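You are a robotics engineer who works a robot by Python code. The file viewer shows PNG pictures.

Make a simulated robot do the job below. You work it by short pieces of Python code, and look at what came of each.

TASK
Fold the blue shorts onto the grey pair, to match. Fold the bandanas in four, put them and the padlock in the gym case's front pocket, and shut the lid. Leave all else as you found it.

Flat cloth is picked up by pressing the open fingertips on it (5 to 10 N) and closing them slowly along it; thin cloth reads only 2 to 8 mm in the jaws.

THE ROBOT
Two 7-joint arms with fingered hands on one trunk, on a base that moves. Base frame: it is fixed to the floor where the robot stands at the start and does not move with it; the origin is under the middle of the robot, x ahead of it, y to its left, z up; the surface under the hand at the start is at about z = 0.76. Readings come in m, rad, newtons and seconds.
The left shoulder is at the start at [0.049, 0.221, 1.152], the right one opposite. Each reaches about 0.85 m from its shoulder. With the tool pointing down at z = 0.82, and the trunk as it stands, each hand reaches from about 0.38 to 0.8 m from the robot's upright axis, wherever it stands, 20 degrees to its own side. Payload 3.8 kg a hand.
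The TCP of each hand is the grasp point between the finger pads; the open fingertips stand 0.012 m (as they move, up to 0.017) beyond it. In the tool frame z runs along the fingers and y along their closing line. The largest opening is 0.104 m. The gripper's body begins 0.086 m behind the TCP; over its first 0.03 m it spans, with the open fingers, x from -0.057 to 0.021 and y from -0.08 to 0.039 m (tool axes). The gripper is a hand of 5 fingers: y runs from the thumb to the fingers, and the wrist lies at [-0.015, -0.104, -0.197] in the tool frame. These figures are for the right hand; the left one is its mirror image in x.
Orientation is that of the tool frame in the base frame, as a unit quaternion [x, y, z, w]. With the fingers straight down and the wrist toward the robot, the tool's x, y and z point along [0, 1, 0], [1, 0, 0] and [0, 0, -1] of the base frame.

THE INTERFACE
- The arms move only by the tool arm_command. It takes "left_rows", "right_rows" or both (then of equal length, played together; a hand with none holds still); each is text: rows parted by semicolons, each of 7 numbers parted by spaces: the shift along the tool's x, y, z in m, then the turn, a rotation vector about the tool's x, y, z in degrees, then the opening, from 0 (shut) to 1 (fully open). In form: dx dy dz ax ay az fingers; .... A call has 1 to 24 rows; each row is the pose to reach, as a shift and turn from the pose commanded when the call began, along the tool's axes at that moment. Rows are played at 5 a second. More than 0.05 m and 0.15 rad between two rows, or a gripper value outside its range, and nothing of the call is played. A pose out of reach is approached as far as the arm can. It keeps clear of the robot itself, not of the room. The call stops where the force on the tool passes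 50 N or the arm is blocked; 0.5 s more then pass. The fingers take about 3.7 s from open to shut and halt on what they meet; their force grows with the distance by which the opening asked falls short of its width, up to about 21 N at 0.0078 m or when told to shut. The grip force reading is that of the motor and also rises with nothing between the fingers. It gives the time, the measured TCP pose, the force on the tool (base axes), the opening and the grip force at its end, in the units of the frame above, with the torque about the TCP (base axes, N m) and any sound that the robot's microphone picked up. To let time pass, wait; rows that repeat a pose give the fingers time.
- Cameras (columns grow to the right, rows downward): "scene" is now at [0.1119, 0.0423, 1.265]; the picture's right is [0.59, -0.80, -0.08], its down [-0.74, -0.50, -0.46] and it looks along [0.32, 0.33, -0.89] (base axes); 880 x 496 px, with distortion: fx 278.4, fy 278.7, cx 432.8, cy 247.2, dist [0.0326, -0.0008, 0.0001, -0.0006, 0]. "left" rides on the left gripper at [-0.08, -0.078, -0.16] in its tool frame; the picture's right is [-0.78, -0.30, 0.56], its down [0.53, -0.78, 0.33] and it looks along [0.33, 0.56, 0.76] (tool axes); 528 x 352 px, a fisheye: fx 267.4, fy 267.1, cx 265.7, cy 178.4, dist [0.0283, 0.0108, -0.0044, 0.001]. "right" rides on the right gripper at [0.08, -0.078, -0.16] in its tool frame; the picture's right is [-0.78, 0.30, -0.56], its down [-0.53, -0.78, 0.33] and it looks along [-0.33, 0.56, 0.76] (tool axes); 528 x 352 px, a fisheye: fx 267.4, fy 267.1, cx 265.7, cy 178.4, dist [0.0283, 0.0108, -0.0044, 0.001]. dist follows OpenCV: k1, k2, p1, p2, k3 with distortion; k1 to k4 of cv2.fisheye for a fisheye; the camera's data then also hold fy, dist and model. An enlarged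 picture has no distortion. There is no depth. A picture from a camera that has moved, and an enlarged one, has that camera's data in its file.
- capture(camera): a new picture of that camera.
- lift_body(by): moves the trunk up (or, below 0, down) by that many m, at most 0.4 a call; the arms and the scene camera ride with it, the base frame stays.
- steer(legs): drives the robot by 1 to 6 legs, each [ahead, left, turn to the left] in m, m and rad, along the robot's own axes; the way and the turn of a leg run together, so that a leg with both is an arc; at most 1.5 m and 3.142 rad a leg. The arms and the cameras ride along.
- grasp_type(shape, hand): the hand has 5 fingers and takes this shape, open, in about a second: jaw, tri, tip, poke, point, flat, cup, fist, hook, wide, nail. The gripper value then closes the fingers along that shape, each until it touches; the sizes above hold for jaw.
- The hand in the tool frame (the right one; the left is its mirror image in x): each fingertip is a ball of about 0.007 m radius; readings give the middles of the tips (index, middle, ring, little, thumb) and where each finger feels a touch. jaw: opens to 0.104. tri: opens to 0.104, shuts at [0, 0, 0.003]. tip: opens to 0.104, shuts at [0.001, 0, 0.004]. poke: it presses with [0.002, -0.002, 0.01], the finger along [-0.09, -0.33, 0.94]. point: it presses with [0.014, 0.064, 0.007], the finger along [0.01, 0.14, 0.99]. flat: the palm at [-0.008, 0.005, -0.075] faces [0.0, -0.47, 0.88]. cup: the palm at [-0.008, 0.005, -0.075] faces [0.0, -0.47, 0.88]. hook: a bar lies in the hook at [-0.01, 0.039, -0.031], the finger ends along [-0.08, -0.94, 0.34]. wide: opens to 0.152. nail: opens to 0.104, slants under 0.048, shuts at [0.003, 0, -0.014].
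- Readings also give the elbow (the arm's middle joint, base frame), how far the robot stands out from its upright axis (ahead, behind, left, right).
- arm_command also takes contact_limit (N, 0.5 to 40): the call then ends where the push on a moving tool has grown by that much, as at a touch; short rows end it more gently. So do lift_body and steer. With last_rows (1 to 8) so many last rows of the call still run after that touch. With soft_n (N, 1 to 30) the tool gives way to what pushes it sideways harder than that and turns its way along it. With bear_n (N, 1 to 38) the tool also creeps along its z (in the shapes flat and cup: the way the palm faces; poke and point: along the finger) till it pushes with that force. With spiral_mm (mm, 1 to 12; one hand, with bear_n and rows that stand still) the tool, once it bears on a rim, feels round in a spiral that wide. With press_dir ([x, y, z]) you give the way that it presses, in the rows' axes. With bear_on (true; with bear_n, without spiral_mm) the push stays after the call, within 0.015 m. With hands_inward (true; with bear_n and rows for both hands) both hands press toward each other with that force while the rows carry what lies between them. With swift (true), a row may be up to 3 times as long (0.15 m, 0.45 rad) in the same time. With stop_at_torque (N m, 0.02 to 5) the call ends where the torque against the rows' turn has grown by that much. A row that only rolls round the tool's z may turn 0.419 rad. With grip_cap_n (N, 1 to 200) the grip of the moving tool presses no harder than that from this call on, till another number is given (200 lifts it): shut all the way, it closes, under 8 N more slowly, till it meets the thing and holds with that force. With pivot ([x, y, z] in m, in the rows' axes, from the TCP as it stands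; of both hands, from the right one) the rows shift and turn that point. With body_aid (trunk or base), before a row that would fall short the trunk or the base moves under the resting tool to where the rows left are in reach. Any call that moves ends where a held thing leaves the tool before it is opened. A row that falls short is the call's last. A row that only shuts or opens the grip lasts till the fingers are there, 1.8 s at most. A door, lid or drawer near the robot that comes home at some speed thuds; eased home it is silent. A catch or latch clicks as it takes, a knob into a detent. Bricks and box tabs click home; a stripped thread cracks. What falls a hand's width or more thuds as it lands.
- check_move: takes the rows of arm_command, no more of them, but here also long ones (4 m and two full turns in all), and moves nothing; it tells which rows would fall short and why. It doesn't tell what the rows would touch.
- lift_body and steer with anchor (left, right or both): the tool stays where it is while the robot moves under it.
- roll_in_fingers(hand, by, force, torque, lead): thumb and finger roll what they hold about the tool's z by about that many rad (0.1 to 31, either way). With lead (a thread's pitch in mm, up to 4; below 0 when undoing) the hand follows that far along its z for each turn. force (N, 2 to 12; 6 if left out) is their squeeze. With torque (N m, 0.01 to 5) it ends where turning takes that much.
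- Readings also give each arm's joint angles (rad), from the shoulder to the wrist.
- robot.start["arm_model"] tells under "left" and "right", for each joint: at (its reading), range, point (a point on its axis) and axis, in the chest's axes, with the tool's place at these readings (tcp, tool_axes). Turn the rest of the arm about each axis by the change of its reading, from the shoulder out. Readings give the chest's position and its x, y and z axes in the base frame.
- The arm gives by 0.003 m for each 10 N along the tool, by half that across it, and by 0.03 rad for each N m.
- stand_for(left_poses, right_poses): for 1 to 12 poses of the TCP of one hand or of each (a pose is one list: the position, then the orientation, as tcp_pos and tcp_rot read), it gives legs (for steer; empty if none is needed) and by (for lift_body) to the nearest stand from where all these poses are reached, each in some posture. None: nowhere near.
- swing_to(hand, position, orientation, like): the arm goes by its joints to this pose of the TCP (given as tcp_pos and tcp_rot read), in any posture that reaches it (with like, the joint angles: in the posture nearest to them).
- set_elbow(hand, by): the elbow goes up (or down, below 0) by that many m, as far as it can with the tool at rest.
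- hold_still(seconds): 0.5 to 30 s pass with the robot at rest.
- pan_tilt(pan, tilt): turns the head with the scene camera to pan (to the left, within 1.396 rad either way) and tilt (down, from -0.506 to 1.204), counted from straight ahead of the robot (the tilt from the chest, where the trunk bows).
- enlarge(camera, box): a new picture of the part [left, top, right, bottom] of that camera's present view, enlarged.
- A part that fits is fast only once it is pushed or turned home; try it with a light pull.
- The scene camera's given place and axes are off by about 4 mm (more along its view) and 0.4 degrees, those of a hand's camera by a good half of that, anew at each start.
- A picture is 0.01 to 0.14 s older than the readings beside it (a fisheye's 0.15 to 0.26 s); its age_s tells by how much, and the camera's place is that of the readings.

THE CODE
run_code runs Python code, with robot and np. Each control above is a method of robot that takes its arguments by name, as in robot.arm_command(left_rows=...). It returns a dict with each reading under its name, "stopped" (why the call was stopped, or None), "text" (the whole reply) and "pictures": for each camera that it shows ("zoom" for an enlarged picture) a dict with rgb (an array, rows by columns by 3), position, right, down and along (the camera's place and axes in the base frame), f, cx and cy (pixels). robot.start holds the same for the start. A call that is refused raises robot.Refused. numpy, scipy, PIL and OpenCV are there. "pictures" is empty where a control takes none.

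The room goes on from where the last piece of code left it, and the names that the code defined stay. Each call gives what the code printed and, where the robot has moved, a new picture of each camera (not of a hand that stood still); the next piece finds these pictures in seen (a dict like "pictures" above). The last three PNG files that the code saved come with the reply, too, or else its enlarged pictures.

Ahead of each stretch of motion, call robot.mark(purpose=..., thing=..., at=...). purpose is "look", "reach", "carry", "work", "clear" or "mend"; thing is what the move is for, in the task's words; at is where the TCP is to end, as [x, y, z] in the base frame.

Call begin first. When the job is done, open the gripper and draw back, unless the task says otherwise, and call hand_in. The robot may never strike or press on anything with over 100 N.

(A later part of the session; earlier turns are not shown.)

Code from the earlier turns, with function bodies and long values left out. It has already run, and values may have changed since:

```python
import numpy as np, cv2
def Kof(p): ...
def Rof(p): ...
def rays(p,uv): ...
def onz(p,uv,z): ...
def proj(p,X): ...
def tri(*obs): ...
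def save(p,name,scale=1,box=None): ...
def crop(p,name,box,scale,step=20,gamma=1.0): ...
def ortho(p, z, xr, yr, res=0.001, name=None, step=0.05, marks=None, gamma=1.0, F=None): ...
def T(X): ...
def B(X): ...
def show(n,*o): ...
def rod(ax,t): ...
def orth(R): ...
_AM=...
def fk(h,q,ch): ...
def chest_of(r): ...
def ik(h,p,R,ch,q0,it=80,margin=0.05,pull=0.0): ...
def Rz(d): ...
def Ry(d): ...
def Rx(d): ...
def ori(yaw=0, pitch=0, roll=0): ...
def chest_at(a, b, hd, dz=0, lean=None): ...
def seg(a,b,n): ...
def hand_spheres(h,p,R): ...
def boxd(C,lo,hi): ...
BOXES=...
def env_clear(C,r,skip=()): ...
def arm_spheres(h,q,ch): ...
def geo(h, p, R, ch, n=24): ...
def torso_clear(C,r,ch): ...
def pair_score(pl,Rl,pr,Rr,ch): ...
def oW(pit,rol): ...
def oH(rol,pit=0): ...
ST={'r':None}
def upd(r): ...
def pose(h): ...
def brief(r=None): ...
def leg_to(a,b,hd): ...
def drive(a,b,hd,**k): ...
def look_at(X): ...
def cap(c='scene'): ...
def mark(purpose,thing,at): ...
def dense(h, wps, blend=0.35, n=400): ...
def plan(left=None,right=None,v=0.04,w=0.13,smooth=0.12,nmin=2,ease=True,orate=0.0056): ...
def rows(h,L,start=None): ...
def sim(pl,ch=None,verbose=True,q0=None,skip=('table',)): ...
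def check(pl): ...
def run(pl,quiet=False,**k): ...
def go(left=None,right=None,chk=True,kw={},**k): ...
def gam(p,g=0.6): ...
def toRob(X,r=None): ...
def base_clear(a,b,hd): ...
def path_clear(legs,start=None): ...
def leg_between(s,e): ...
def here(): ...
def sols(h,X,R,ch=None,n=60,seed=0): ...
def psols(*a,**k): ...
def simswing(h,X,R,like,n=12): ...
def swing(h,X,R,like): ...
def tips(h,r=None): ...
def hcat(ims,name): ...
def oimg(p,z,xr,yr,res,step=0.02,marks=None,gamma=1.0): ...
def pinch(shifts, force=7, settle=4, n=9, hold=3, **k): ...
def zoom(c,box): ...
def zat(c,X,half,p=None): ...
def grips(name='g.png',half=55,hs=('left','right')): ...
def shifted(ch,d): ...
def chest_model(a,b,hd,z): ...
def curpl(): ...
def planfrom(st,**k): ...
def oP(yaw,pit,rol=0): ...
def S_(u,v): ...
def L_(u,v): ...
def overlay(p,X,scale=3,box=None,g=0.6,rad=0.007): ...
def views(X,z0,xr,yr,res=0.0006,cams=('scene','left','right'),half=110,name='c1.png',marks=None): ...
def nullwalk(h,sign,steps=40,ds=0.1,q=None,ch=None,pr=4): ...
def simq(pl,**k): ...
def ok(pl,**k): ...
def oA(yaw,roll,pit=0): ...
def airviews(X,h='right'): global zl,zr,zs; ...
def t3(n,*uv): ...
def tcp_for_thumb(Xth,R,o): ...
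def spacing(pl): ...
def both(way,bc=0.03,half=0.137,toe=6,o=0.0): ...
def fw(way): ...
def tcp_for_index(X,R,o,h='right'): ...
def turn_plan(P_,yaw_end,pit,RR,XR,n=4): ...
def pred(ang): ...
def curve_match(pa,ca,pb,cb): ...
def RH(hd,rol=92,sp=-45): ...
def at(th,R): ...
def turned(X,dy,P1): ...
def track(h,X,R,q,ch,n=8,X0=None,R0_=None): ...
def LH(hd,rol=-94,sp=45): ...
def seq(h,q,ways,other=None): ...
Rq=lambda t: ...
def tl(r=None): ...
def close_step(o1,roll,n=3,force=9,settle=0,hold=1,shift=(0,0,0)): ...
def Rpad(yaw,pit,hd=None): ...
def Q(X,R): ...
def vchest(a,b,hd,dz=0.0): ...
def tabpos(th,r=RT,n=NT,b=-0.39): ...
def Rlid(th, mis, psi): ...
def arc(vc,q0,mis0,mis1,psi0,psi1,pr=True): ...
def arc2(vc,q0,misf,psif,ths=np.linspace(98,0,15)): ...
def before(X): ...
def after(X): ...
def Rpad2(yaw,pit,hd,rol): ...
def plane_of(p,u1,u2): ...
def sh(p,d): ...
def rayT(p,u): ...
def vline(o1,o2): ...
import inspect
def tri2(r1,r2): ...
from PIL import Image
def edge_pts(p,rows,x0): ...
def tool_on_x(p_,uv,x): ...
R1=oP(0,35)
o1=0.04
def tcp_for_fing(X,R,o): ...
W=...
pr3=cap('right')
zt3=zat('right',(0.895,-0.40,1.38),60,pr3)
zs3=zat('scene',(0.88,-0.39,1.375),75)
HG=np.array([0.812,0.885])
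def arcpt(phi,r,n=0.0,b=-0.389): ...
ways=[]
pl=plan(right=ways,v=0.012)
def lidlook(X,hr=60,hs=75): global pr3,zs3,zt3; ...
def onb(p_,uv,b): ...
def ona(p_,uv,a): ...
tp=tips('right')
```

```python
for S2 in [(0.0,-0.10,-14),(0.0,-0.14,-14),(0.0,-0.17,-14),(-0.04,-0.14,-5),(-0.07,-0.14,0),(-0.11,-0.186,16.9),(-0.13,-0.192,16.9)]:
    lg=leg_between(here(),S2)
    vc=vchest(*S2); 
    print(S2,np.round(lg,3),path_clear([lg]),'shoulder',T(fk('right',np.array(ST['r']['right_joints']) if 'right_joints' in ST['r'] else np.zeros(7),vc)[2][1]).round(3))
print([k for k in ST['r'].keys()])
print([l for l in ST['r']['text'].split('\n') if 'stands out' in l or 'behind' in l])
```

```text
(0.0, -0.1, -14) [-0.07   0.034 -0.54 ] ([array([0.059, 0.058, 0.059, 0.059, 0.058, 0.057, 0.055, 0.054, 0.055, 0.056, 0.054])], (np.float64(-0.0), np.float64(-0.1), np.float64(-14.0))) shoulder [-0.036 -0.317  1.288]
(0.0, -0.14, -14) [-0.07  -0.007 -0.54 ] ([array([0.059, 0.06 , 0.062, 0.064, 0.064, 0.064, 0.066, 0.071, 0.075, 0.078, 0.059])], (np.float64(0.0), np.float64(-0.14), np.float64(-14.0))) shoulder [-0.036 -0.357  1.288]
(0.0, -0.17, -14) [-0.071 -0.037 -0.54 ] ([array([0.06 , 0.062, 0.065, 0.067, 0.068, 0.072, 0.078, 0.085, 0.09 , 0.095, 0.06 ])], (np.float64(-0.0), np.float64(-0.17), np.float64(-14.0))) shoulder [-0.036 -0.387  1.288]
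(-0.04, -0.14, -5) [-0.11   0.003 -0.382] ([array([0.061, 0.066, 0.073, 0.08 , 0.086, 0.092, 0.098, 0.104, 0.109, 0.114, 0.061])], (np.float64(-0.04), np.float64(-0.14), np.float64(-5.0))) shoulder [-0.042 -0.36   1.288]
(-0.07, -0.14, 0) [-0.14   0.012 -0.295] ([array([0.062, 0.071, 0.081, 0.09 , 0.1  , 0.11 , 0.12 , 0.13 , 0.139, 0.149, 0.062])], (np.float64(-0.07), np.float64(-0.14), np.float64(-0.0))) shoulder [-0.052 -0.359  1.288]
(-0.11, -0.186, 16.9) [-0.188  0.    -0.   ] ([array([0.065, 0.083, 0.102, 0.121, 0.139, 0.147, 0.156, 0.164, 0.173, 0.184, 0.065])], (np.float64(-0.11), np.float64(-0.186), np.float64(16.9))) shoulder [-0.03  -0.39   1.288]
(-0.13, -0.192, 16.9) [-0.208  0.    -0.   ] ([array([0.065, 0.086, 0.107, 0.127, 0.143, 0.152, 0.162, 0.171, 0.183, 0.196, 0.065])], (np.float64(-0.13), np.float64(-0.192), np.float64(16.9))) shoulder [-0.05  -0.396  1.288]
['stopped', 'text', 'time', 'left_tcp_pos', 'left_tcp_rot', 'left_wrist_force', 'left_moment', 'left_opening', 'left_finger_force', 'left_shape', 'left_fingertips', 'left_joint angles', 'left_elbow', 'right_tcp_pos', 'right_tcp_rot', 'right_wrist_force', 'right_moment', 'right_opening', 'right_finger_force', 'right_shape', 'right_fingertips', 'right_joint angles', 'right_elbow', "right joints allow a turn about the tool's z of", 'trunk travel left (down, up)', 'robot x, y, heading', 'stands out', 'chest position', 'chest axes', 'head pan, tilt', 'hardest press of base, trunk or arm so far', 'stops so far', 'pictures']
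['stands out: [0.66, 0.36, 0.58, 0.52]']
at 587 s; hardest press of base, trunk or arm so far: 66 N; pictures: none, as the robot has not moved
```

```python
qn=np.array(ST['r']['right_joint angles'])
OL=0.014; RTH=0.497
def lidway(phi,mis,psi,o=OL,r=RTH,b=-0.392,n=-0.0105):
    R=Rlid(phi,mis,psi); return tcp_for_thumb(arcpt(phi,r,n,b),R,o),R,o
def simarc(S2,prof,dz=0.0,pr=True):
    vc0=chest_of(ST['r']); q=qn.copy()
    X,R,o=lidway(*prof[0]); q,e=track('right',X,R,q,vc0,n=12)
    if pr: print(' before steer',X.round(3),q.round(2),round(e,4))
    h0=here()
    for t in np.linspace(0.1,1,10):
        S=np.array(h0)*(1-t)+np.array(S2)*t; vc=vchest(*S,dz*t); q,e=ik('right',B(X),R,vc,q)
    m=_AM['right']['rng']
    for k in range(len(prof)):
        X,R,o=lidway(*prof[k]); q,e=track('right',X,R,q,vc,n=8)
        sp=arm_spheres('right',q,vc); J=fk('right',q,vc)[2]
        if pr: print('  ',prof[k],X.round(3),q.round(2),'err %.4f'%e,'mg %.2f'%np.minimum(q-m[:,0],m[:,1]-q).min(),'torso %.3f'%torso_clear(*sp,vc),'elb',T(J[3]).round(2),'wr',T(J[5]).round(2),'d %.2f'%np.linalg.norm(J[5]-J[1]))
for S2 in [(-0.06,-0.14,-1),(-0.12,-0.19,16.9)]:
  for psi in (0,20):
    print(S2,psi)
    simarc(S2,[(72,10,0),(60,3,psi*.3),(48,-5,psi*.6),(36,-13,psi),(24,-20,psi),(12,-26,psi),(0,-30,psi)])
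```

```text
(-0.06, -0.14, -1) 0
 before steer [ 0.659 -0.392  1.365] [ 1.43  1.47 -0.76  1.99  1.04 -1.33  0.73] 0.0
   (72, 10, 0) [ 0.659 -0.392  1.365] [ 1.63  0.56 -0.93  1.09  0.82 -1.11  0.4 ] err 0.0000 mg 0.90 torso 0.129 elb [ 0.21 -0.5   1.31] wr [ 0.47 -0.41  1.49] d 0.56
   (60, 3, 0.0) [ 0.564 -0.392  1.321] [ 1.39  0.92 -0.89  1.76  0.74 -1.14  0.72] err 0.0000 mg 0.76 torso 0.168 elb [ 0.14 -0.58  1.27] wr [ 0.37 -0.41  1.43] d 0.44
   (48, -5, 0.0) [ 0.481 -0.392  1.259] [ 1.14  1.25 -0.86  2.2   0.58 -1.05  1.02] err 0.0000 mg 0.31 torso 0.195 elb [ 0.06 -0.63  1.25] wr [ 0.28 -0.41  1.35] d 0.34
   (36, -13, 0) [ 0.412 -0.392  1.181] [ 0.89  1.52 -0.96  2.46  0.15 -0.92  1.45] err 0.0080 mg 0.05 torso 0.168 elb [-0.01 -0.65  1.28] wr [ 0.21 -0.41  1.26] d 0.26
   (24, -20, 0) [ 0.361 -0.392  1.091] [ 1.91  1.55 -2.52  2.46 -0.65 -0.99  1.97] err 0.0229 mg 0.05 torso 0.138 elb [-0.02 -0.65  1.27] wr [ 0.16 -0.41  1.14] d 0.26
   (12, -26, 0) [ 0.329 -0.392  0.992] [ 1.47  1.31 -2.52  2.32 -1.04 -1.38  2.25] err 0.0000 mg 0.05 torso 0.102 elb [ 0.04 -0.64  1.25] wr [ 0.11 -0.41  1.03] d 0.30
   (0, -30, 0) [ 0.319 -0.392  0.889] [ 1.09  0.92 -2.45  1.86 -1.1  -1.75  2.49] err 0.0000 mg 0.11 torso 0.093 elb [ 0.11 -0.58  1.17] wr [ 0.1  -0.41  0.9 ] d 0.42
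(-0.06, -0.14, -1) 20
 before steer [ 0.659 -0.392  1.365] [ 1.43  1.47 -0.76  1.99  1.04 -1.33  0.73] 0.0
   (72, 10, 0) [ 0.659 -0.392  1.365] [ 1.63  0.56 -0.93  1.09  0.82 -1.11  0.4 ] err 0.0000 mg 0.90 torso 0.129 elb [ 0.21 -0.5   1.31] wr [ 0.47 -0.41  1.49] d 0.56
   (60, 3, 6.0) [ 0.564 -0.392  1.321] [ 1.34  0.95 -0.83  1.74  0.84 -1.07  0.69] err 0.0000 mg 0.77 torso 0.170 elb [ 0.14 -0.59  1.26] wr [ 0.37 -0.43  1.43] d 0.45
   (48, -5, 12.0) [ 0.481 -0.393  1.259] [ 1.02  1.35 -0.76  2.16  0.76 -0.78  1.01] err 0.0000 mg 0.36 torso 0.201 elb [ 0.03 -0.64  1.26] wr [ 0.28 -0.45  1.35] d 0.35
   (36, -13, 20) [ 0.412 -0.393  1.181] [ 0.85  1.72 -1.    2.38 -0.07 -0.38  1.92] err 0.0001 mg 0.14 torso 0.197 elb [-0.06 -0.65  1.31] wr [ 0.22 -0.47  1.25] d 0.29
   (24, -20, 20) [ 0.361 -0.393  1.091] [ 0.88  1.74 -1.47  2.42 -1.03 -0.61  2.58] err 0.0000 mg 0.10 torso 0.150 elb [-0.07 -0.65  1.3 ] wr [ 0.16 -0.47  1.14] d 0.28
   (12, -26, 20) [ 0.33  -0.393  0.992] [ 0.71  1.53 -1.69  2.19 -1.47 -0.96  2.75] err 0.0000 mg 0.25 torso 0.123 elb [-0.03 -0.65  1.25] wr [ 0.12 -0.47  1.02] d 0.34
   (0, -30, 20) [ 0.319 -0.393  0.889] [ 0.57  1.19 -1.77  1.75 -1.66 -1.29  2.86] err 0.0000 mg 0.15 torso 0.114 elb [ 0.02 -0.62  1.17] wr [ 0.11 -0.47  0.89] d 0.44
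(-0.12, -0.19, 16.9) 0
 before steer [ 0.659 -0.392  1.365] [ 1.43  1.47 -0.76  1.99  1.04 -1.33  0.73] 0.0
   (72, 10, 0) [ 0.659 -0.392  1.365] [ 1.6   0.82 -0.89  1.15  0.73 -1.17  0.46] err 0.0000 mg 0.84 torso 0.157 elb [ 0.22 -0.52  1.31] wr [ 0.47 -0.41  1.49] d 0.55
   (60, 3, 0.0) [ 0.564 -0.392  1.321] [ 1.34  1.19 -0.85  1.8   0.7  -1.19  0.81] err 0.0000 mg 0.72 torso 0.191 elb [ 0.16 -0.61  1.27] wr [ 0.37 -0.41  1.43] d 0.43
   (48, -5, 0.0) [ 0.481 -0.392  1.259] [ 1.14  1.54 -0.89  2.24  0.55 -1.09  1.2 ] err 0.0000 mg 0.27 torso 0.208 elb [ 0.08 -0.66  1.29] wr [ 0.28 -0.41  1.35] d 0.33
   (36, -13, 0) [ 0.412 -0.392  1.181] [ 1.2   1.71 -1.29  2.46  0.14 -1.04  1.57] err 0.0187 mg 0.05 torso 0.189 elb [ 0.04 -0.68  1.3 ] wr [ 0.22 -0.41  1.26] d 0.26
   (24, -20, 0) [ 0.361 -0.392  1.091] [ 1.88  1.72 -2.52  2.46 -0.63 -1.15  1.93] err 0.0326 mg 0.05 torso 0.148 elb [ 0.03 -0.68  1.26] wr [ 0.17 -0.41  1.13] d 0.26
   (12, -26, 0) [ 0.329 -0.392  0.992] [ 1.43  1.4  -2.51  2.34 -0.92 -1.59  2.24] err 0.0000 mg 0.05 torso 0.103 elb [ 0.1  -0.65  1.25] wr [ 0.11 -0.41  1.03] d 0.30
   (0, -30, 0) [ 0.319 -0.392  0.889] [ 1.05  0.96 -2.45  1.88 -0.9  -1.95  2.51] err 0.0000 mg 0.06 torso 0.095 elb [ 0.17 -0.57  1.17] wr [ 0.1  -0.41  0.9 ] d 0.41
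(-0.12, -0.19, 16.9) 20
 before steer [ 0.659 -0.392  1.365] [ 1.43  1.47 -0.76  1.99  1.04 -1.33  0.73] 0.0
   (72, 10, 0) [ 0.659 -0.392  1.365] [ 1.6   0.82 -0.89  1.15  0.73 -1.17  0.46] err 0.0000 mg 0.84 torso 0.157 elb [ 0.22 -0.52  1.31] wr [ 0.47 -0.41  1.49] d 0.55
   (60, 3, 6.0) [ 0.564 -0.392  1.321] [ 1.3   1.23 -0.8   1.79  0.8  -1.09  0.81] err 0.0000 mg 0.72 torso 0.194 elb [ 0.15 -0.62  1.27] wr [ 0.37 -0.43  1.43] d 0.43
   (48, -5, 12.0) [ 0.481 -0.393  1.259] [ 1.07  1.68 -0.87  2.21  0.66 -0.77  1.29] err 0.0000 mg 0.30 torso 0.209 elb [ 0.05 -0.67  1.31] wr [ 0.28 -0.45  1.35] d 0.33
   (36, -13, 20) [ 0.412 -0.393  1.181] [ 1.18  1.95 -1.36  2.44 -0.11 -0.52  2.01] err 0.0000 mg 0.07 torso 0.202 elb [-0.03 -0.69  1.33] wr [ 0.22 -0.47  1.25] d 0.27
   (24, -20, 20) [ 0.361 -0.393  1.091] [ 1.5   1.97 -2.11  2.46 -0.91 -0.66  2.39] err 0.0040 mg 0.05 torso 0.166 elb [-0.05 -0.69  1.28] wr [ 0.16 -0.48  1.14] d 0.26
   (12, -26, 20) [ 0.33  -0.393  0.992] [ 1.46  1.65 -2.52  2.25 -1.31 -1.17  2.65] err 0.0000 mg 0.05 torso 0.132 elb [ 0.04 -0.68  1.26] wr [ 0.12 -0.47  1.02] d 0.32
   (0, -30, 20) [ 0.319 -0.393  0.889] [ 1.06  1.09 -2.48  1.79 -1.22 -1.73  2.82] err 0.0000 mg 0.09 torso 0.122 elb [ 0.15 -0.6   1.19] wr [ 0.11 -0.47  0.89] d 0.43
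at 587 s; hardest press of base, trunk or arm so far: 66 N; pictures: none, as the robot has not moved
```

```python
for S2 in [(-0.07,-0.11,-12),(-0.11,-0.12,-3)]:
  lg=leg_between(here(),S2); print(S2,np.round(lg,3),path_clear([lg])[0])
  for psi,me in ((20,-30),(30,-30),(25,-40)):
    print(psi,me)
    simarc(S2,[(66,6,0),(56,0,psi*.35),(46,-7,psi*.7),(36,me*.45,psi),(24,me*.7,psi),(12,me*.9,psi),(0,me,psi)])
```

```text
(-0.07, -0.11, -12) [-0.14   0.028 -0.505] [array([0.061, 0.067, 0.075, 0.082, 0.089, 0.095, 0.101, 0.106, 0.111, 0.117, 0.061])]
20 -30
 before steer [ 0.611 -0.392  1.345] [ 1.39  1.71 -0.77  2.21  1.09 -1.22  0.86] 0.0
   (66, 6, 0) [ 0.611 -0.392  1.345] [ 1.59  0.45 -0.96  1.14  0.85 -1.01  0.39] err 0.0000 mg 0.85 torso 0.118 elb [ 0.15 -0.49  1.3 ] wr [ 0.42 -0.41  1.46] d 0.55
   (56, 0, 7.0) [ 0.535 -0.392  1.303] [ 1.33  0.77 -0.87  1.65  0.87 -0.95  0.59] err 0.0000 mg 0.87 torso 0.153 elb [ 0.08 -0.56  1.25] wr [ 0.34 -0.43  1.41] d 0.47
   (46, -7, 14.0) [ 0.468 -0.393  1.247] [ 1.05  1.05 -0.79  1.97  0.87 -0.72  0.74] err 0.0000 mg 0.55 torso 0.180 elb [-0.   -0.6   1.22] wr [ 0.27 -0.46  1.33] d 0.39
   (36, -13.5, 20) [ 0.412 -0.393  1.181] [ 0.68  1.3  -0.7   2.15  0.65 -0.37  1.01] err 0.0000 mg 0.37 torso 0.199 elb [-0.08 -0.61  1.23] wr [ 0.22 -0.47  1.25] d 0.35
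   (24, -21.0, 20) [ 0.361 -0.393  1.09 ] [-0.16  1.18 -0.16  2.22 -0.08 -0.18  1.39] err 0.0000 mg 0.29 torso 0.189 elb [-0.15 -0.59  1.17] wr [ 0.16 -0.47  1.14] d 0.33
   (12, -27.0, 20) [ 0.33  -0.393  0.992] [-0.39  0.74 -0.07  2.04 -0.34  0.15  1.18] err 0.0000 mg 0.47 torso 0.150 elb [-0.2  -0.51  1.08] wr [ 0.12 -0.47  1.02] d 0.37
   (0, -30, 20) [ 0.319 -0.393  0.889] [-0.32  0.38 -0.05  1.61 -0.4   0.64  0.89] err 0.0000 mg 0.78 torso 0.097 elb [-0.18 -0.42  1.02] wr [ 0.11 -0.47  0.89] d 0.47
30 -30
 before steer [ 0.611 -0.392  1.345] [ 1.39  1.71 -0.77  2.21  1.09 -1.22  0.86] 0.0
   (66, 6, 0) [ 0.611 -0.392  1.345] [ 1.59  0.45 -0.96  1.14  0.85 -1.01  0.39] err 0.0000 mg 0.85 torso 0.118 elb [ 0.15 -0.49  1.3 ] wr [ 0.42 -0.41  1.46] d 0.55
   (56, 0, 10.5) [ 0.535 -0.393  1.303] [ 1.31  0.78 -0.84  1.63  0.94 -0.91  0.55] err 0.0000 mg 0.88 torso 0.153 elb [ 0.08 -0.56  1.24] wr [ 0.34 -0.44  1.4 ] d 0.47
   (46, -7, 21.0) [ 0.469 -0.393  1.247] [ 1.01  1.07 -0.75  1.91  1.07 -0.62  0.61] err 0.0000 mg 0.60 torso 0.181 elb [-0.01 -0.6   1.22] wr [ 0.28 -0.48  1.33] d 0.41
   (36, -13.5, 30) [ 0.413 -0.394  1.181] [ 0.74  1.33 -0.79  2.05  1.28 -0.17  0.49] err 0.0001 mg 0.46 torso 0.200 elb [-0.08 -0.62  1.23] wr [ 0.23 -0.51  1.24] d 0.37
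   (24, -21.0, 30) [ 0.362 -0.394  1.09 ] [-0.06  1.28 -0.28  2.11  0.91  0.09  0.58] err 0.0000 mg 0.41 torso 0.200 elb [-0.14 -0.6   1.19] wr [ 0.17 -0.51  1.13] d 0.36
   (12, -27.0, 30) [ 0.33  -0.394  0.992] [-0.16  1.14 -0.45  1.93  0.73  0.42  0.48] err 0.0000 mg 0.58 torso 0.182 elb [-0.15 -0.58  1.15] wr [ 0.14 -0.51  1.01] d 0.40
   (0, -30, 30) [ 0.319 -0.394  0.889] [-0.02  0.88 -0.69  1.48  0.49  0.81  0.49] err 0.0000 mg 1.03 torso 0.161 elb [-0.13 -0.54  1.09] wr [ 0.13 -0.51  0.88] d 0.50
25 -40
 before steer [ 0.611 -0.392  1.345] [ 1.39  1.71 -0.77  2.21  1.09 -1.22  0.86] 0.0
   (66, 6, 0) [ 0.611 -0.392  1.345] [ 1.59  0.45 -0.96  1.14  0.85 -1.01  0.39] err 0.0000 mg 0.85 torso 0.118 elb [ 0.15 -0.49  1.3 ] wr [ 0.42 -0.41  1.46] d 0.55
   (56, 0, 8.75) [ 0.535 -0.393  1.303] [ 1.32  0.77 -0.86  1.64  0.9  -0.93  0.57] err 0.0000 mg 0.88 torso 0.153 elb [ 0.08 -0.56  1.25] wr [ 0.34 -0.44  1.4 ] d 0.47
   (46, -7, 17.5) [ 0.468 -0.393  1.247] [ 1.03  1.06 -0.77  1.94  0.97 -0.67  0.68] err 0.0000 mg 0.57 torso 0.180 elb [-0.01 -0.6   1.22] wr [ 0.27 -0.47  1.33] d 0.40
   (36, -18.0, 25) [ 0.413 -0.394  1.18 ] [ 0.78  1.3  -0.77  2.08  1.05 -0.35  0.73] err 0.0000 mg 0.43 torso 0.199 elb [-0.08 -0.62  1.23] wr [ 0.23 -0.49  1.26] d 0.37
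   (24, -28.0, 25) [ 0.363 -0.394  1.089] [ 0.03  1.33 -0.32  2.18  0.34 -0.14  1.22] err 0.0000 mg 0.34 torso 0.202 elb [-0.13 -0.61  1.21] wr [ 0.17 -0.49  1.16] d 0.34
   (12, -36.0, 25) [ 0.332 -0.394  0.99 ] [-0.3   1.02 -0.19  2.05  0.09  0.07  1.06] err 0.0000 mg 0.46 torso 0.180 elb [-0.17 -0.56  1.13] wr [ 0.14 -0.49  1.05] d 0.37
   (0, -40, 25) [ 0.322 -0.394  0.888] [-0.27  0.7  -0.27  1.68 -0.04  0.45  0.86] err 0.0000 mg 0.84 torso 0.143 elb [-0.17 -0.5   1.06] wr [ 0.12 -0.49  0.92] d 0.46
(-0.11, -0.12, -3) [-0.178  0.033 -0.348] [array([0.063, 0.074, 0.086, 0.098, 0.111, 0.123, 0.135, 0.147, 0.159, 0.171, 0.063])]
20 -30
 before steer [ 0.611 -0.392  1.345] [ 1.39  1.71 -0.77  2.21  1.09 -1.22  0.86] 0.0
   (66, 6, 0) [ 0.611 -0.392  1.345] [ 1.58  0.57 -0.93  1.11  0.82 -1.02  0.39] err 0.0000 mg 0.97 torso 0.131 elb [ 0.15 -0.49  1.3 ] wr [ 0.42 -0.41  1.46] d 0.56
   (56, 0, 7.0) [ 0.535 -0.392  1.303] [ 1.31  0.9  -0.84  1.63  0.84 -0.95  0.62] err 0.0000 mg 0.88 torso 0.165 elb [ 0.08 -0.56  1.25] wr [ 0.34 -0.43  1.41] d 0.47
   (46, -7, 14.0) [ 0.468 -0.393  1.247] [ 1.02  1.2  -0.77  1.96  0.84 -0.7   0.83] err 0.0000 mg 0.55 torso 0.192 elb [-0.   -0.61  1.24] wr [ 0.27 -0.46  1.33] d 0.40
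   (36, -13.5, 20) [ 0.412 -0.393  1.181] [ 0.63  1.47 -0.68  2.15  0.38 -0.34  1.38] err 0.0001 mg 0.37 torso 0.207 elb [-0.07 -0.63  1.26] wr [ 0.22 -0.47  1.25] d 0.35
   (24, -21.0, 20) [ 0.361 -0.393  1.09 ] [ 0.24  1.59 -0.7   2.22 -0.93 -0.46  2.55] err 0.0000 mg 0.29 torso 0.206 elb [-0.09 -0.63  1.28] wr [ 0.16 -0.47  1.14] d 0.33
   (12, -27.0, 20) [ 0.33  -0.393  0.992] [ 0.09  1.4  -0.86  2.05 -1.49 -0.7   2.81] err 0.0000 mg 0.19 torso 0.177 elb [-0.1  -0.62  1.22] wr [ 0.12 -0.47  1.02] d 0.37
   (0, -30, 20) [ 0.319 -0.393  0.889] [ 0.85  1.1  -1.98  1.62 -1.57 -1.25  2.95] err 0.0018 mg 0.05 torso 0.165 elb [-0.01 -0.59  1.17] wr [ 0.11 -0.47  0.89] d 0.47
30 -30
 before steer [ 0.611 -0.392  1.345] [ 1.39  1.71 -0.77  2.21  1.09 -1.22  0.86] 0.0
   (66, 6, 0) [ 0.611 -0.392  1.345] [ 1.58  0.57 -0.93  1.11  0.82 -1.02  0.39] err 0.0000 mg 0.97 torso 0.131 elb [ 0.15 -0.49  1.3 ] wr [ 0.42 -0.41  1.46] d 0.56
   (56, 0, 10.5) [ 0.535 -0.393  1.303] [ 1.29  0.91 -0.82  1.62  0.92 -0.91  0.59] err 0.0000 mg 0.90 torso 0.166 elb [ 0.08 -0.57  1.25] wr [ 0.34 -0.44  1.4 ] d 0.47
   (46, -7, 21.0) [ 0.469 -0.393  1.247] [ 0.97  1.22 -0.73  1.91  1.03 -0.57  0.72] err 0.0000 mg 0.60 torso 0.194 elb [-0.01 -0.61  1.24] wr [ 0.28 -0.48  1.33] d 0.41
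   (36, -13.5, 30) [ 0.413 -0.394  1.181] [ 0.54  1.48 -0.62  2.05  0.74 -0.1   1.11] err 0.0002 mg 0.46 torso 0.207 elb [-0.08 -0.63  1.26] wr [ 0.23 -0.51  1.24] d 0.37
   (24, -21.0, 30) [ 0.362 -0.394  1.09 ] [-0.4   1.16  0.12  2.11  0.19  0.02  1.24] err 0.0000 mg 0.40 torso 0.194 elb [-0.14 -0.61  1.17] wr [ 0.17 -0.51  1.13] d 0.36
   (12, -27.0, 30) [ 0.33  -0.394  0.992] [-0.44  0.83  0.01  1.94  0.02  0.3   1.03] err 0.0000 mg 0.58 torso 0.163 elb [-0.18 -0.55  1.1 ] wr [ 0.14 -0.51  1.01] d 0.40
   (0, -30, 30) [ 0.319 -0.394  0.889] [-0.29  0.57 -0.12  1.49 -0.07  0.74  0.82] err 0.0000 mg 0.87 torso 0.126 elb [-0.16 -0.49  1.04] wr [ 0.13 -0.51  0.88] d 0.50
25 -40
 before steer [ 0.611 -0.392  1.345] [ 1.39  1.71 -0.77  2.21  1.09 -1.22  0.86] 0.0
   (66, 6, 0) [ 0.611 -0.392  1.345] [ 1.58  0.57 -0.93  1.11  0.82 -1.02  0.39] err 0.0000 mg 0.97 torso 0.131 elb [ 0.15 -0.49  1.3 ] wr [ 0.42 -0.41  1.46] d 0.56
   (56, 0, 8.75) [ 0.535 -0.393  1.303] [ 1.3   0.9  -0.83  1.63  0.88 -0.93  0.6 ] err 0.0000 mg 0.89 torso 0.166 elb [ 0.08 -0.57  1.25] wr [ 0.34 -0.44  1.4 ] d 0.47
   (46, -7, 17.5) [ 0.468 -0.393  1.247] [ 1.    1.21 -0.75  1.94  0.92 -0.63  0.78] err 0.0000 mg 0.58 torso 0.193 elb [-0.01 -0.61  1.24] wr [ 0.27 -0.47  1.33] d 0.40
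   (36, -18.0, 25) [ 0.413 -0.394  1.18 ] [ 0.73  1.47 -0.76  2.08  0.84 -0.28  1.02] err 0.0000 mg 0.43 torso 0.206 elb [-0.07 -0.63  1.26] wr [ 0.23 -0.49  1.26] d 0.37
   (24, -28.0, 25) [ 0.363 -0.394  1.089] [ 0.33  1.6  -0.73  2.18 -0.84 -0.27  2.59] err 0.0000 mg 0.33 torso 0.209 elb [-0.1  -0.63  1.28] wr [ 0.17 -0.49  1.16] d 0.34
   (12, -36.0, 25) [ 0.332 -0.394  0.99 ] [ 0.16  1.46 -0.87  2.05 -1.45 -0.51  2.95] err 0.0002 mg 0.05 torso 0.195 elb [-0.09 -0.63  1.24] wr [ 0.14 -0.49  1.05] d 0.37
   (0, -40, 25) [ 0.322 -0.394  0.888] [ 0.71  1.21 -1.72  1.76 -1.57 -0.94  2.95] err 0.0204 mg 0.05 torso 0.169 elb [-0.04 -0.61  1.18] wr [ 0.12 -0.47  0.93] d 0.44
at 587 s; hardest press of base, trunk or arm so far: 66 N; pictures: none, as the robot has not moved
```

```python
ways=[lidway(85,10,0,o=0.017,r=0.495,b=-0.390,n=-0.014),lidway(81,8,0,r=0.495,b=-0.391,n=-0.012),lidway(76,6,0,r=0.4955),lidway(71,5,0,r=0.496),lidway(66,4,0,r=0.496)]
print(np.round([w[0] for w in ways],4))
mark('work','gym case lid',ways[-1][0])
pl=plan(right=ways,v=0.018)
check(pl)
r=run(pl)
tl(); print(tips('right').round(4))
lidlook(T(pose('right')[0]),hs=60)
```

```text
[[ 0.7693 -0.39    1.3849]
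 [ 0.7354 -0.391   1.3801]
 [ 0.6942 -0.392   1.372 ]
 [ 0.6522 -0.392   1.3601]
 [ 0.6116 -0.392   1.3442]]
check: every row is in reach
t 589.5 stopped: None
  left T [0.3967 0.2946 0.8961] z [ 0.36  0.11 -0.93] y [0.93 0.01 0.36] F [-0.1  1.1  0. ] open 0.0414 grip 0.1 elbow [-0.05  0.36  1.21] q [-0.14  1.34 -0.51  2.03 -0.26 -0.4   1.38]
  right T [ 0.6113 -0.3922  1.344 ] z [ 0.47 -0.   -0.88] y [ 0.88 -0.    0.47] F [ 0.1 -0.1  0.3] open 0.014 grip 0.0 elbow [ 0.23 -0.62  1.31] q [ 1.39  1.68 -0.76  2.19  1.12 -1.26  0.84]
  robot T [ 0.069 -0.131] hd 16.9 chest z 1.2903 lean 1.5
  > right_touch: [-, -, -, -, [-0.0005, -0.0086, 0.0031]]
  > right joints allow a turn about the tool's z of: [0.873, -3.491]
  > hardest press of base, trunk or arm so far: 66 N
  > stops so far: 3
   F [ 0.1 -0.1  0.3] M [-0.033  0.277  0.03 ] ['right_touch: [-, -, -, -, [-0.0005, -0.0086, 0.0031]]']
[[ 0.6252 -0.3854  1.347 ]
 [ 0.6259 -0.4026  1.347 ]
 [ 0.6244 -0.4201  1.35  ]
 [ 0.6211 -0.4343  1.3626]
 [ 0.5991 -0.3917  1.3339]]
at 590 s; hardest press of base, trunk or arm so far: 66 N; pictures: scene, right, zt2.png, zs2.png
```

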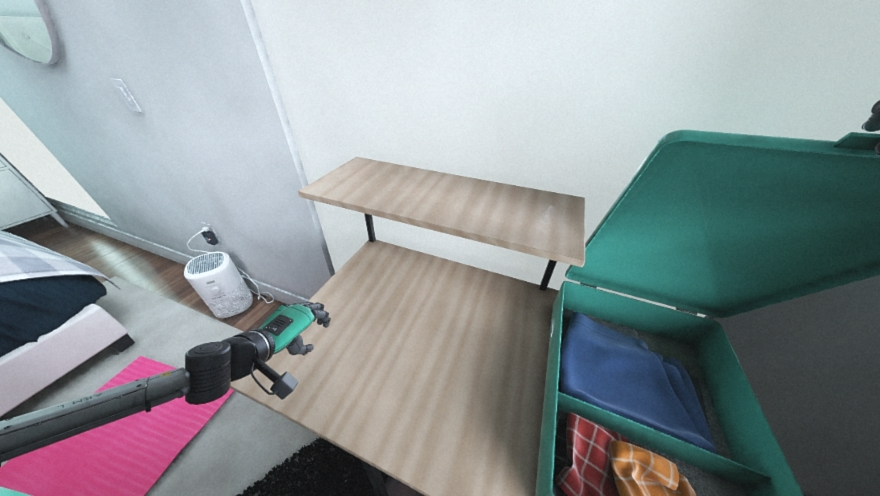

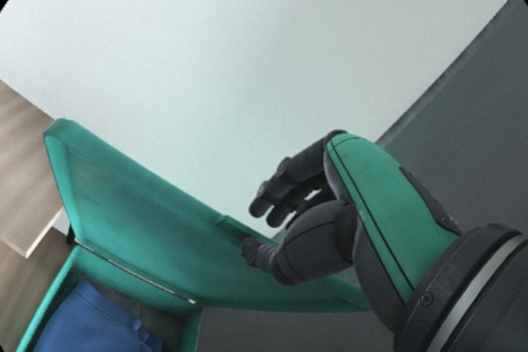

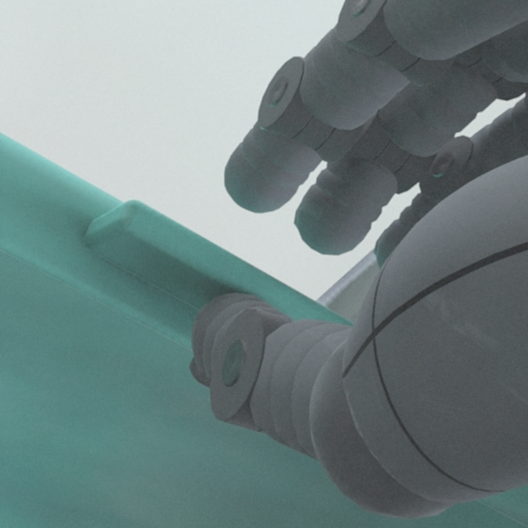

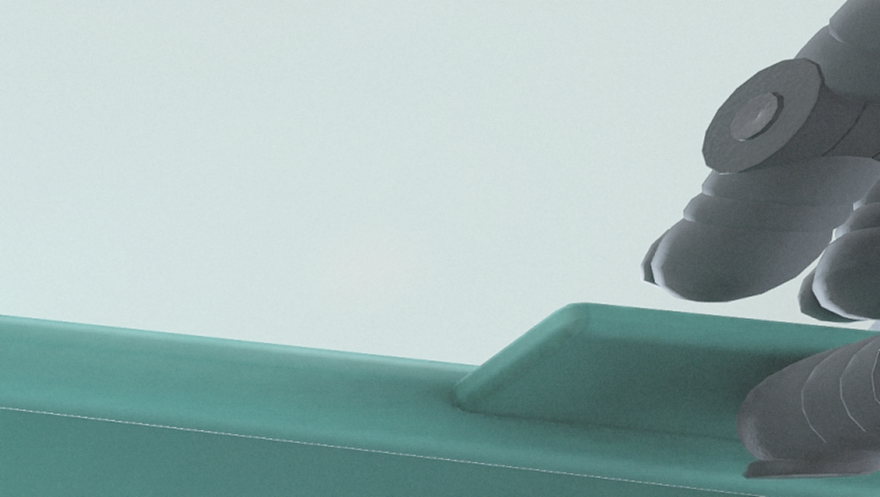

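```python
S2=(-0.07,-0.11,-12)
lg=leg_between(here(),S2); print(np.round(lg,3))
Xb=T(pose('right')[0]); mark('work','gym case lid',Xb)
r=robot.steer(legs=[[float(v) for v in lg]],anchor='right'); upd(r); brief(r)
tl(); print(tips('right').round(4), (T(pose('right')[0])-Xb).round(4))
lidlook(T(pose('right')[0]),hs=60)
```

```text
[-0.14   0.028 -0.505]
t 594.6 stopped: None
  left T [0.422  0.1039 0.8961] z [ 0.37 -0.08 -0.93] y [ 0.82 -0.44  0.36] F [0.3 0.7 0.1] open 0.0414 grip 0.1 elbow [0.06 0.38 1.21] q [-0.14  1.34 -0.51  2.03 -0.26 -0.4   1.38]
  right T [ 0.6103 -0.3934  1.3446] z [ 0.47 -0.   -0.88] y [ 0.88 -0.    0.47] F [-0.6 -0.2  1. ] open 0.0129 grip 0.0 elbow [ 0.15 -0.48  1.31] q [ 1.61  0.43 -0.98  1.09  0.88 -1.03  0.37]
  robot T [-0.069 -0.107] hd -12.2 chest z 1.2903 lean 1.5
  > right_touch: [-, -, -, -, [0.0, -0.0087, 0.0027]]
  > hardest press of base, trunk or arm so far: 66 N
  > stops so far: 3
   F [-0.6 -0.2  1. ] M [0.015 0.223 0.06 ] ['right_touch: [-, -, -, -, [0.0, -0.0087, 0.0027]]']
[[ 0.6243 -0.3866  1.3476]
 [ 0.625  -0.4038  1.3476]
 [ 0.6234 -0.4213  1.3506]
 [ 0.62   -0.4355  1.3632]
 [ 0.5992 -0.3934  1.3354]] [-0.0009 -0.0012  0.0006]
at 595 s; hardest press of base, trunk or arm so far: 66 N; pictures: scene, left, zt2.png, zs2.png
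```

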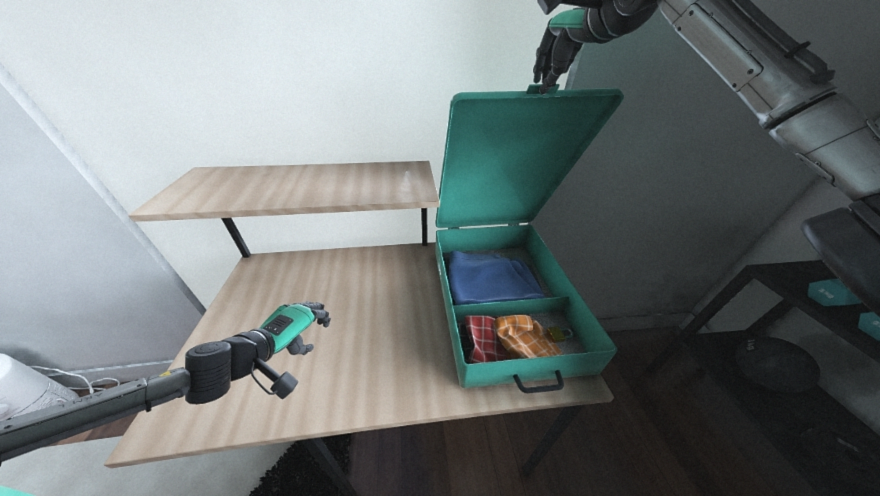

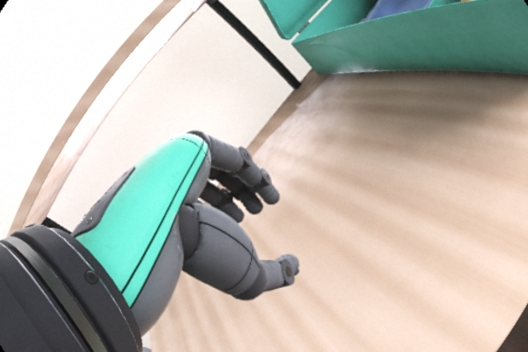

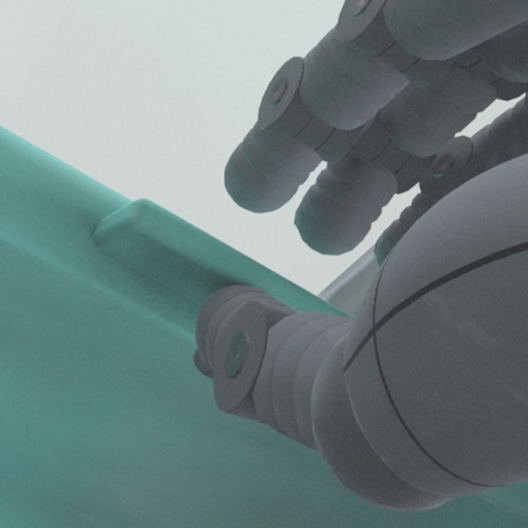

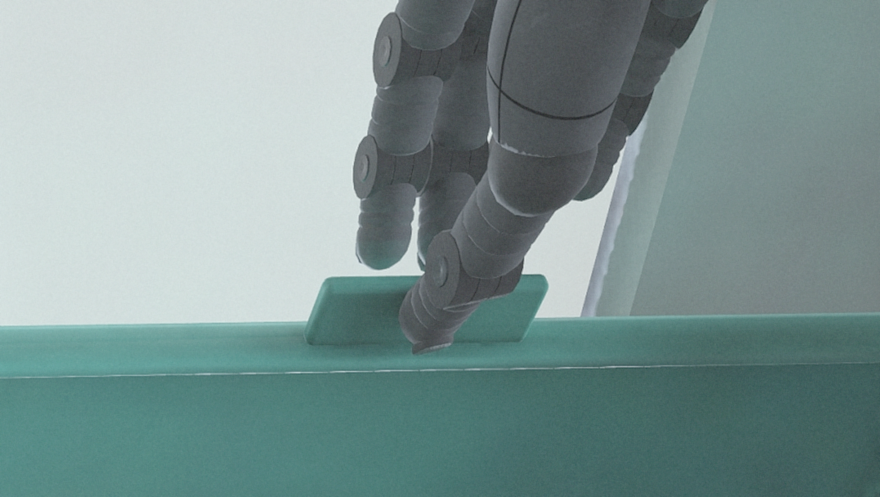

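```python
sN=cap('scene')
zA=zoom('scene',[425,190,565,269]); zB=zoom('scene',[440,310,630,417])
for z_,n in ((zA,'zA.png'),(zB,'zB.png')): Image.fromarray((255*(np.array(z_['rgb'])/255.)**0.6).astype(np.uint8)).save(n)
tp=tips('right'); print(T(sN['position']).round(4))
print('thumb scene',ona(zs3,(428,318),tp[4][0]).round(4),'told',tp[4].round(4)); print('index scene',ona(zs3,(384,243),tp[0][0]).round(4),'told',tp[0].round(4))
```

```text
[ 0.0275 -0.1193  1.4345]
thumb scene [ 0.5992 -0.3869  1.3312] told [ 0.5992 -0.3934  1.3354]
index scene [ 0.6243 -0.3823  1.3444] told [ 0.6243 -0.3866  1.3476]
at 595 s; hardest press of base, trunk or arm so far: 66 N; pictures: zA.png, zB.png
```

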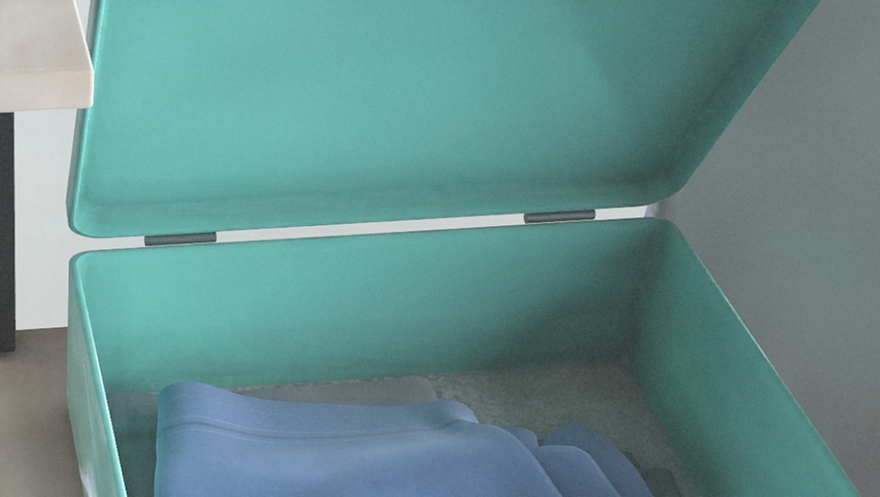

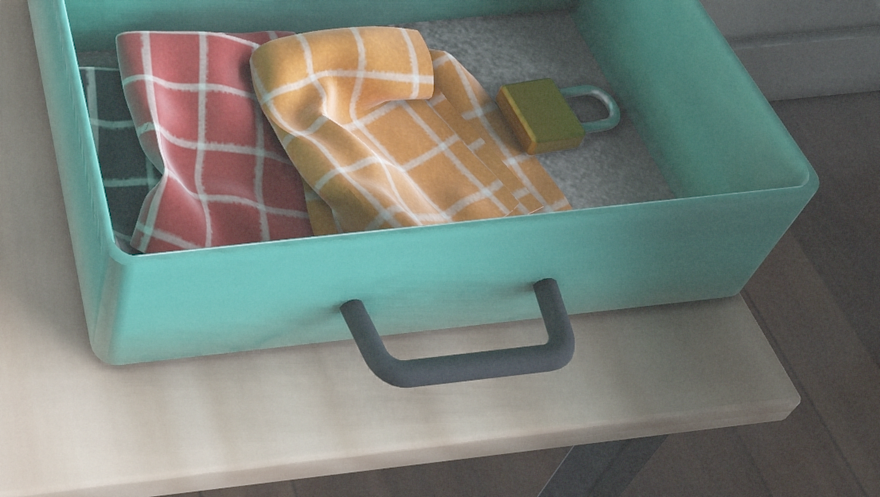

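```python
def onzT(p_,uv,z):
    o,d=rayT(p_,uv); return o+d*(z-o[2])/d[2]
print('hinge',[onzT(zA,u,0.885).round(4) for u in [(180,239),(560,216)]],'back rim',[onzT(zA,u,0.88).round(4) for u in [(180,246),(560,224)]])
print('front rim inner',[onzT(zB,u,0.88).round(4) for u in [(140,255),(470,220),(795,187)]])
print('front foot',[onzT(zB,u,0.76).round(4) for u in [(125,364),(450,329),(730,298)]])
qn=np.array(ST['r']['right_joint angles'])
prof=[(60,2,5),(54,-2,11),(48,-6,17),(42,-10,22),(36,-14,26)]
ways=[lidway(*p_,r=0.4955,b=-0.394) for p_ in prof]
pl=plan(right=ways,v=0.02); check(pl); print(len(pl['right']))
```

```text
hinge [array([ 0.803 , -0.2706,  0.885 ]), array([ 0.8021, -0.4835,  0.885 ])] back rim [array([ 0.8035, -0.2709,  0.88  ]), array([ 0.8015, -0.4842,  0.88  ])]
front rim inner [array([ 0.3193, -0.2258,  0.88  ]), array([ 0.3198, -0.3786,  0.88  ]), array([ 0.3196, -0.5353,  0.88  ])]
front foot [array([ 0.3261, -0.2293,  0.76  ]), array([ 0.3258, -0.4001,  0.76  ]), array([ 0.326 , -0.5531,  0.76  ])]
check: every row is in reach
16
at 595 s; hardest press of base, trunk or arm so far: 66 N; pictures: scene
```

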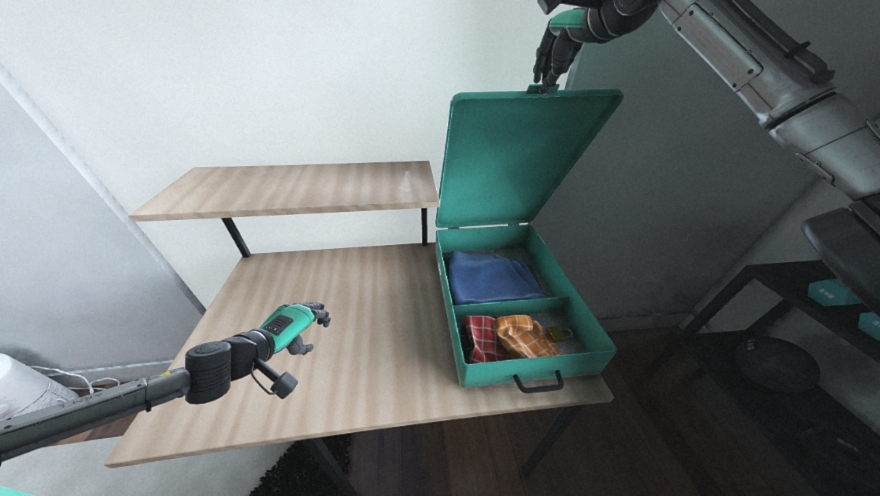

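```python
mark('work','gym case lid',ways[-1][0])
r=run(pl)
tl(); print(tips('right').round(4))
lidlook(T(pose('right')[0]),hs=50)
```

```text
t 598.3 stopped: None
  left T [0.422  0.1037 0.8962] z [ 0.37 -0.08 -0.93] y [ 0.82 -0.44  0.36] F [-0.1  0.7 -0.2] open 0.0414 grip 0.2 elbow [0.06 0.38 1.21] q [-0.14  1.34 -0.51  2.03 -0.26 -0.4   1.38]
  right T [ 0.4135 -0.3954  1.1794] z [ 0.58  0.43 -0.69] y [ 0.77 -0.    0.64] F [-1.4 -0.2 -2.1] open 0.0126 grip 0.1 elbow [-0.08 -0.61  1.23] q [ 0.72  1.31 -0.75  2.08  0.96 -0.26  0.76]
  robot T [-0.069 -0.107] hd -12.2 chest z 1.29 lean 1.5
  > right_touch: [-, -, -, -, [0.0018, -0.01, 0.0023]]
  > right joints allow a turn about the tool's z of: [2.618, 0.0]
  > hardest press of base, trunk or arm so far: 66 N
  > stops so far: 3
   F [-1.4 -0.2 -2.1] M [0.012 0.007 0.12 ] ['right_touch: [-, -, -, -, [0.0018, -0.01, 0.0023]]']
[[ 0.4244 -0.3875  1.1878]
 [ 0.4299 -0.4029  1.1822]
 [ 0.4335 -0.42    1.1788]
 [ 0.4318 -0.4384  1.1847]
 [ 0.4031 -0.3945  1.1669]]
at 598 s; hardest press of base, trunk or arm so far: 66 N; pictures: scene, right, zt2.png, zs2.png
```

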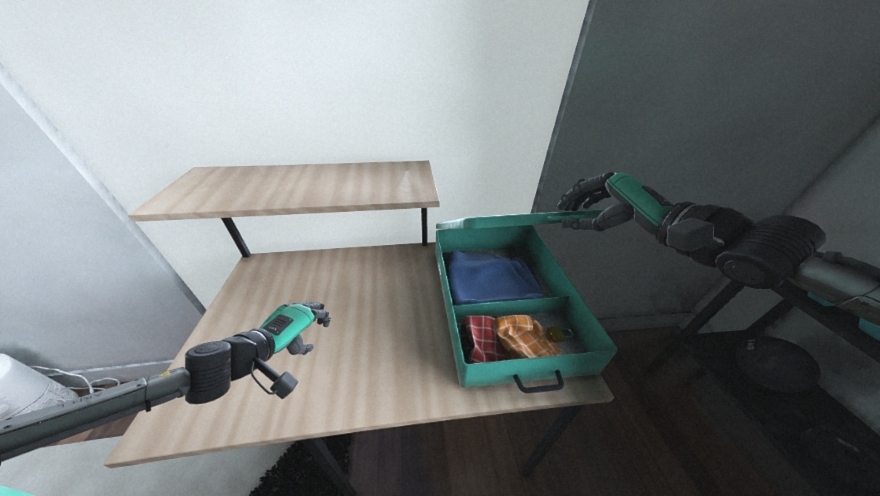

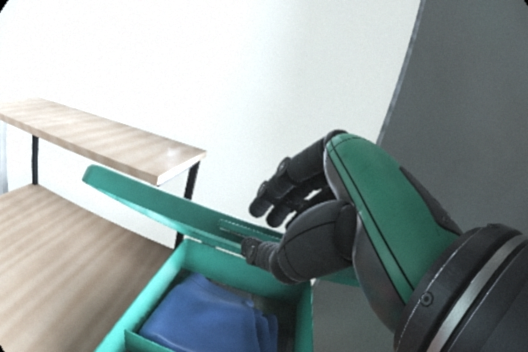

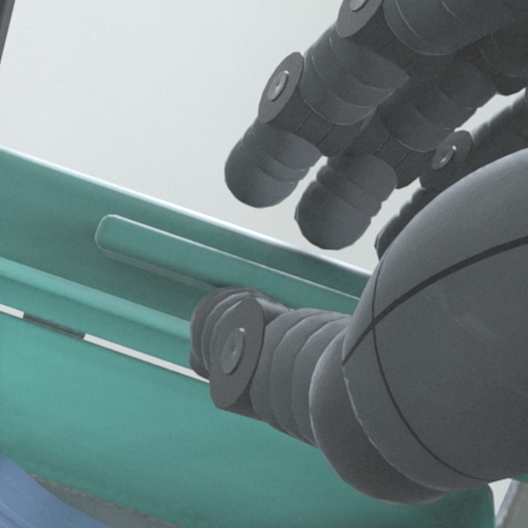

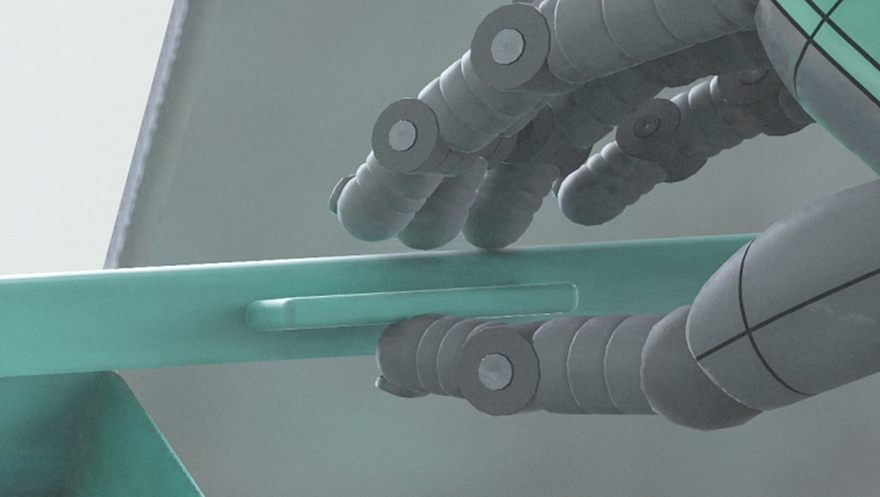

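```python
prof=[((30,-17,28),0.017),((24,-20,29),0.020),((18,-22,30),0.022),((12,-24,30),0.023),((6,-25,30),0.023)]
ways=[lidway(*p_,o=o_,r=0.496,b=-0.394) for p_,o_ in prof]
pl=plan(right=ways,v=0.018); c=check(pl); print(len(pl['right']),c)
q=np.array(ST['r']['right_joint angles']); vc=chest_of(ST['r'])
for X,R,o in ways:
    q,e=track('right',X,R,q,vc,n=8); sp=arm_spheres('right',q,vc); print(X.round(3),q.round(2),round(e,4),'torso %.3f'%torso_clear(*sp,vc),env_clear(*sp))
```

```text
check: every row is in reach
17 True
[ 0.386 -0.396  1.137] [ 0.27  1.32 -0.46  2.11  0.66 -0.07  0.95] 0.0 torso 0.201 (np.float64(0.25199473214644436), 'caseF')
[ 0.364 -0.396  1.092] [-0.08  1.22 -0.24  2.1   0.55  0.06  0.88] 0.0002 torso 0.196 (np.float64(0.20413074457065072), 'caseF')
[ 0.346 -0.396  1.045] [-0.2   1.11 -0.24  2.02  0.48  0.24  0.79] 0.0001 torso 0.188 (np.float64(0.15419390800909885), 'caseF')
[ 0.333 -0.396  0.995] [-0.23  1.   -0.31  1.89  0.4   0.41  0.71] 0.0 torso 0.178 (np.float64(0.10373528452986269), 'caseF')
[ 0.324 -0.396  0.944] [-0.18  0.88 -0.41  1.69  0.32  0.63  0.65] 0.0 torso 0.164 (np.float64(0.05245477815982259), 'caseF')
at 598 s; hardest press of base, trunk or arm so far: 66 N; pictures: scene
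```

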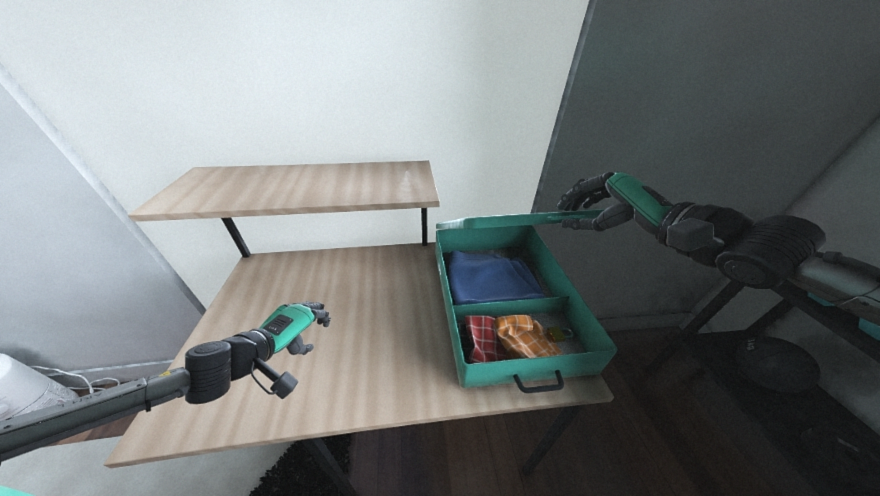

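```python
tp=tips('right')
def offs(p_,uv,X):
    o,d=rayT(p_,uv); v=X-o; return v-(v@d)*d
d1=offs(zs3,(371,207),tp[0]); d2=offs(zt3,(255,177),tp[0]); print(d1.round(4),d2.round(4))
def rs(p_,uv,dd): o,d=rayT(p_,uv); return o+dd,d
for nm,u,v in [('tip left top',(296,298),(112,215)),('tip left bottom',(296,329),(101,249))]:
    X,e=tri2(rs(zs3,u,d1),rs(zt3,v,d2)); print(nm,X,e,'r',np.hypot(X[0]-HG[0],X[2]-HG[1]).round(4))
print('thumb r',np.hypot(tp[4][0]-HG[0],tp[4][2]-HG[1]).round(4))
zC=zoom('scene',[425,235,635,385]); Image.fromarray((255*(np.array(zC['rgb'])/255.)**0.6).astype(np.uint8)).save('zB.png')
zD=zoom('right',[120,245,300,352]); Image.fromarray((255*(np.array(zD['rgb'])/255.)**0.6).astype(np.uint8)).save('zA.png')
```

```text
[-0.0003 -0.004   0.0037] [0.0004 0.001  0.001 ]
tip left top [ 0.4075 -0.367   1.1792] 0.0006 r 0.5002
tip left bottom [ 0.405  -0.3673  1.1738] 0.0006 r 0.4991
thumb r 0.4966
at 598 s; hardest press of base, trunk or arm so far: 66 N; pictures: zB.png, zA.png
```

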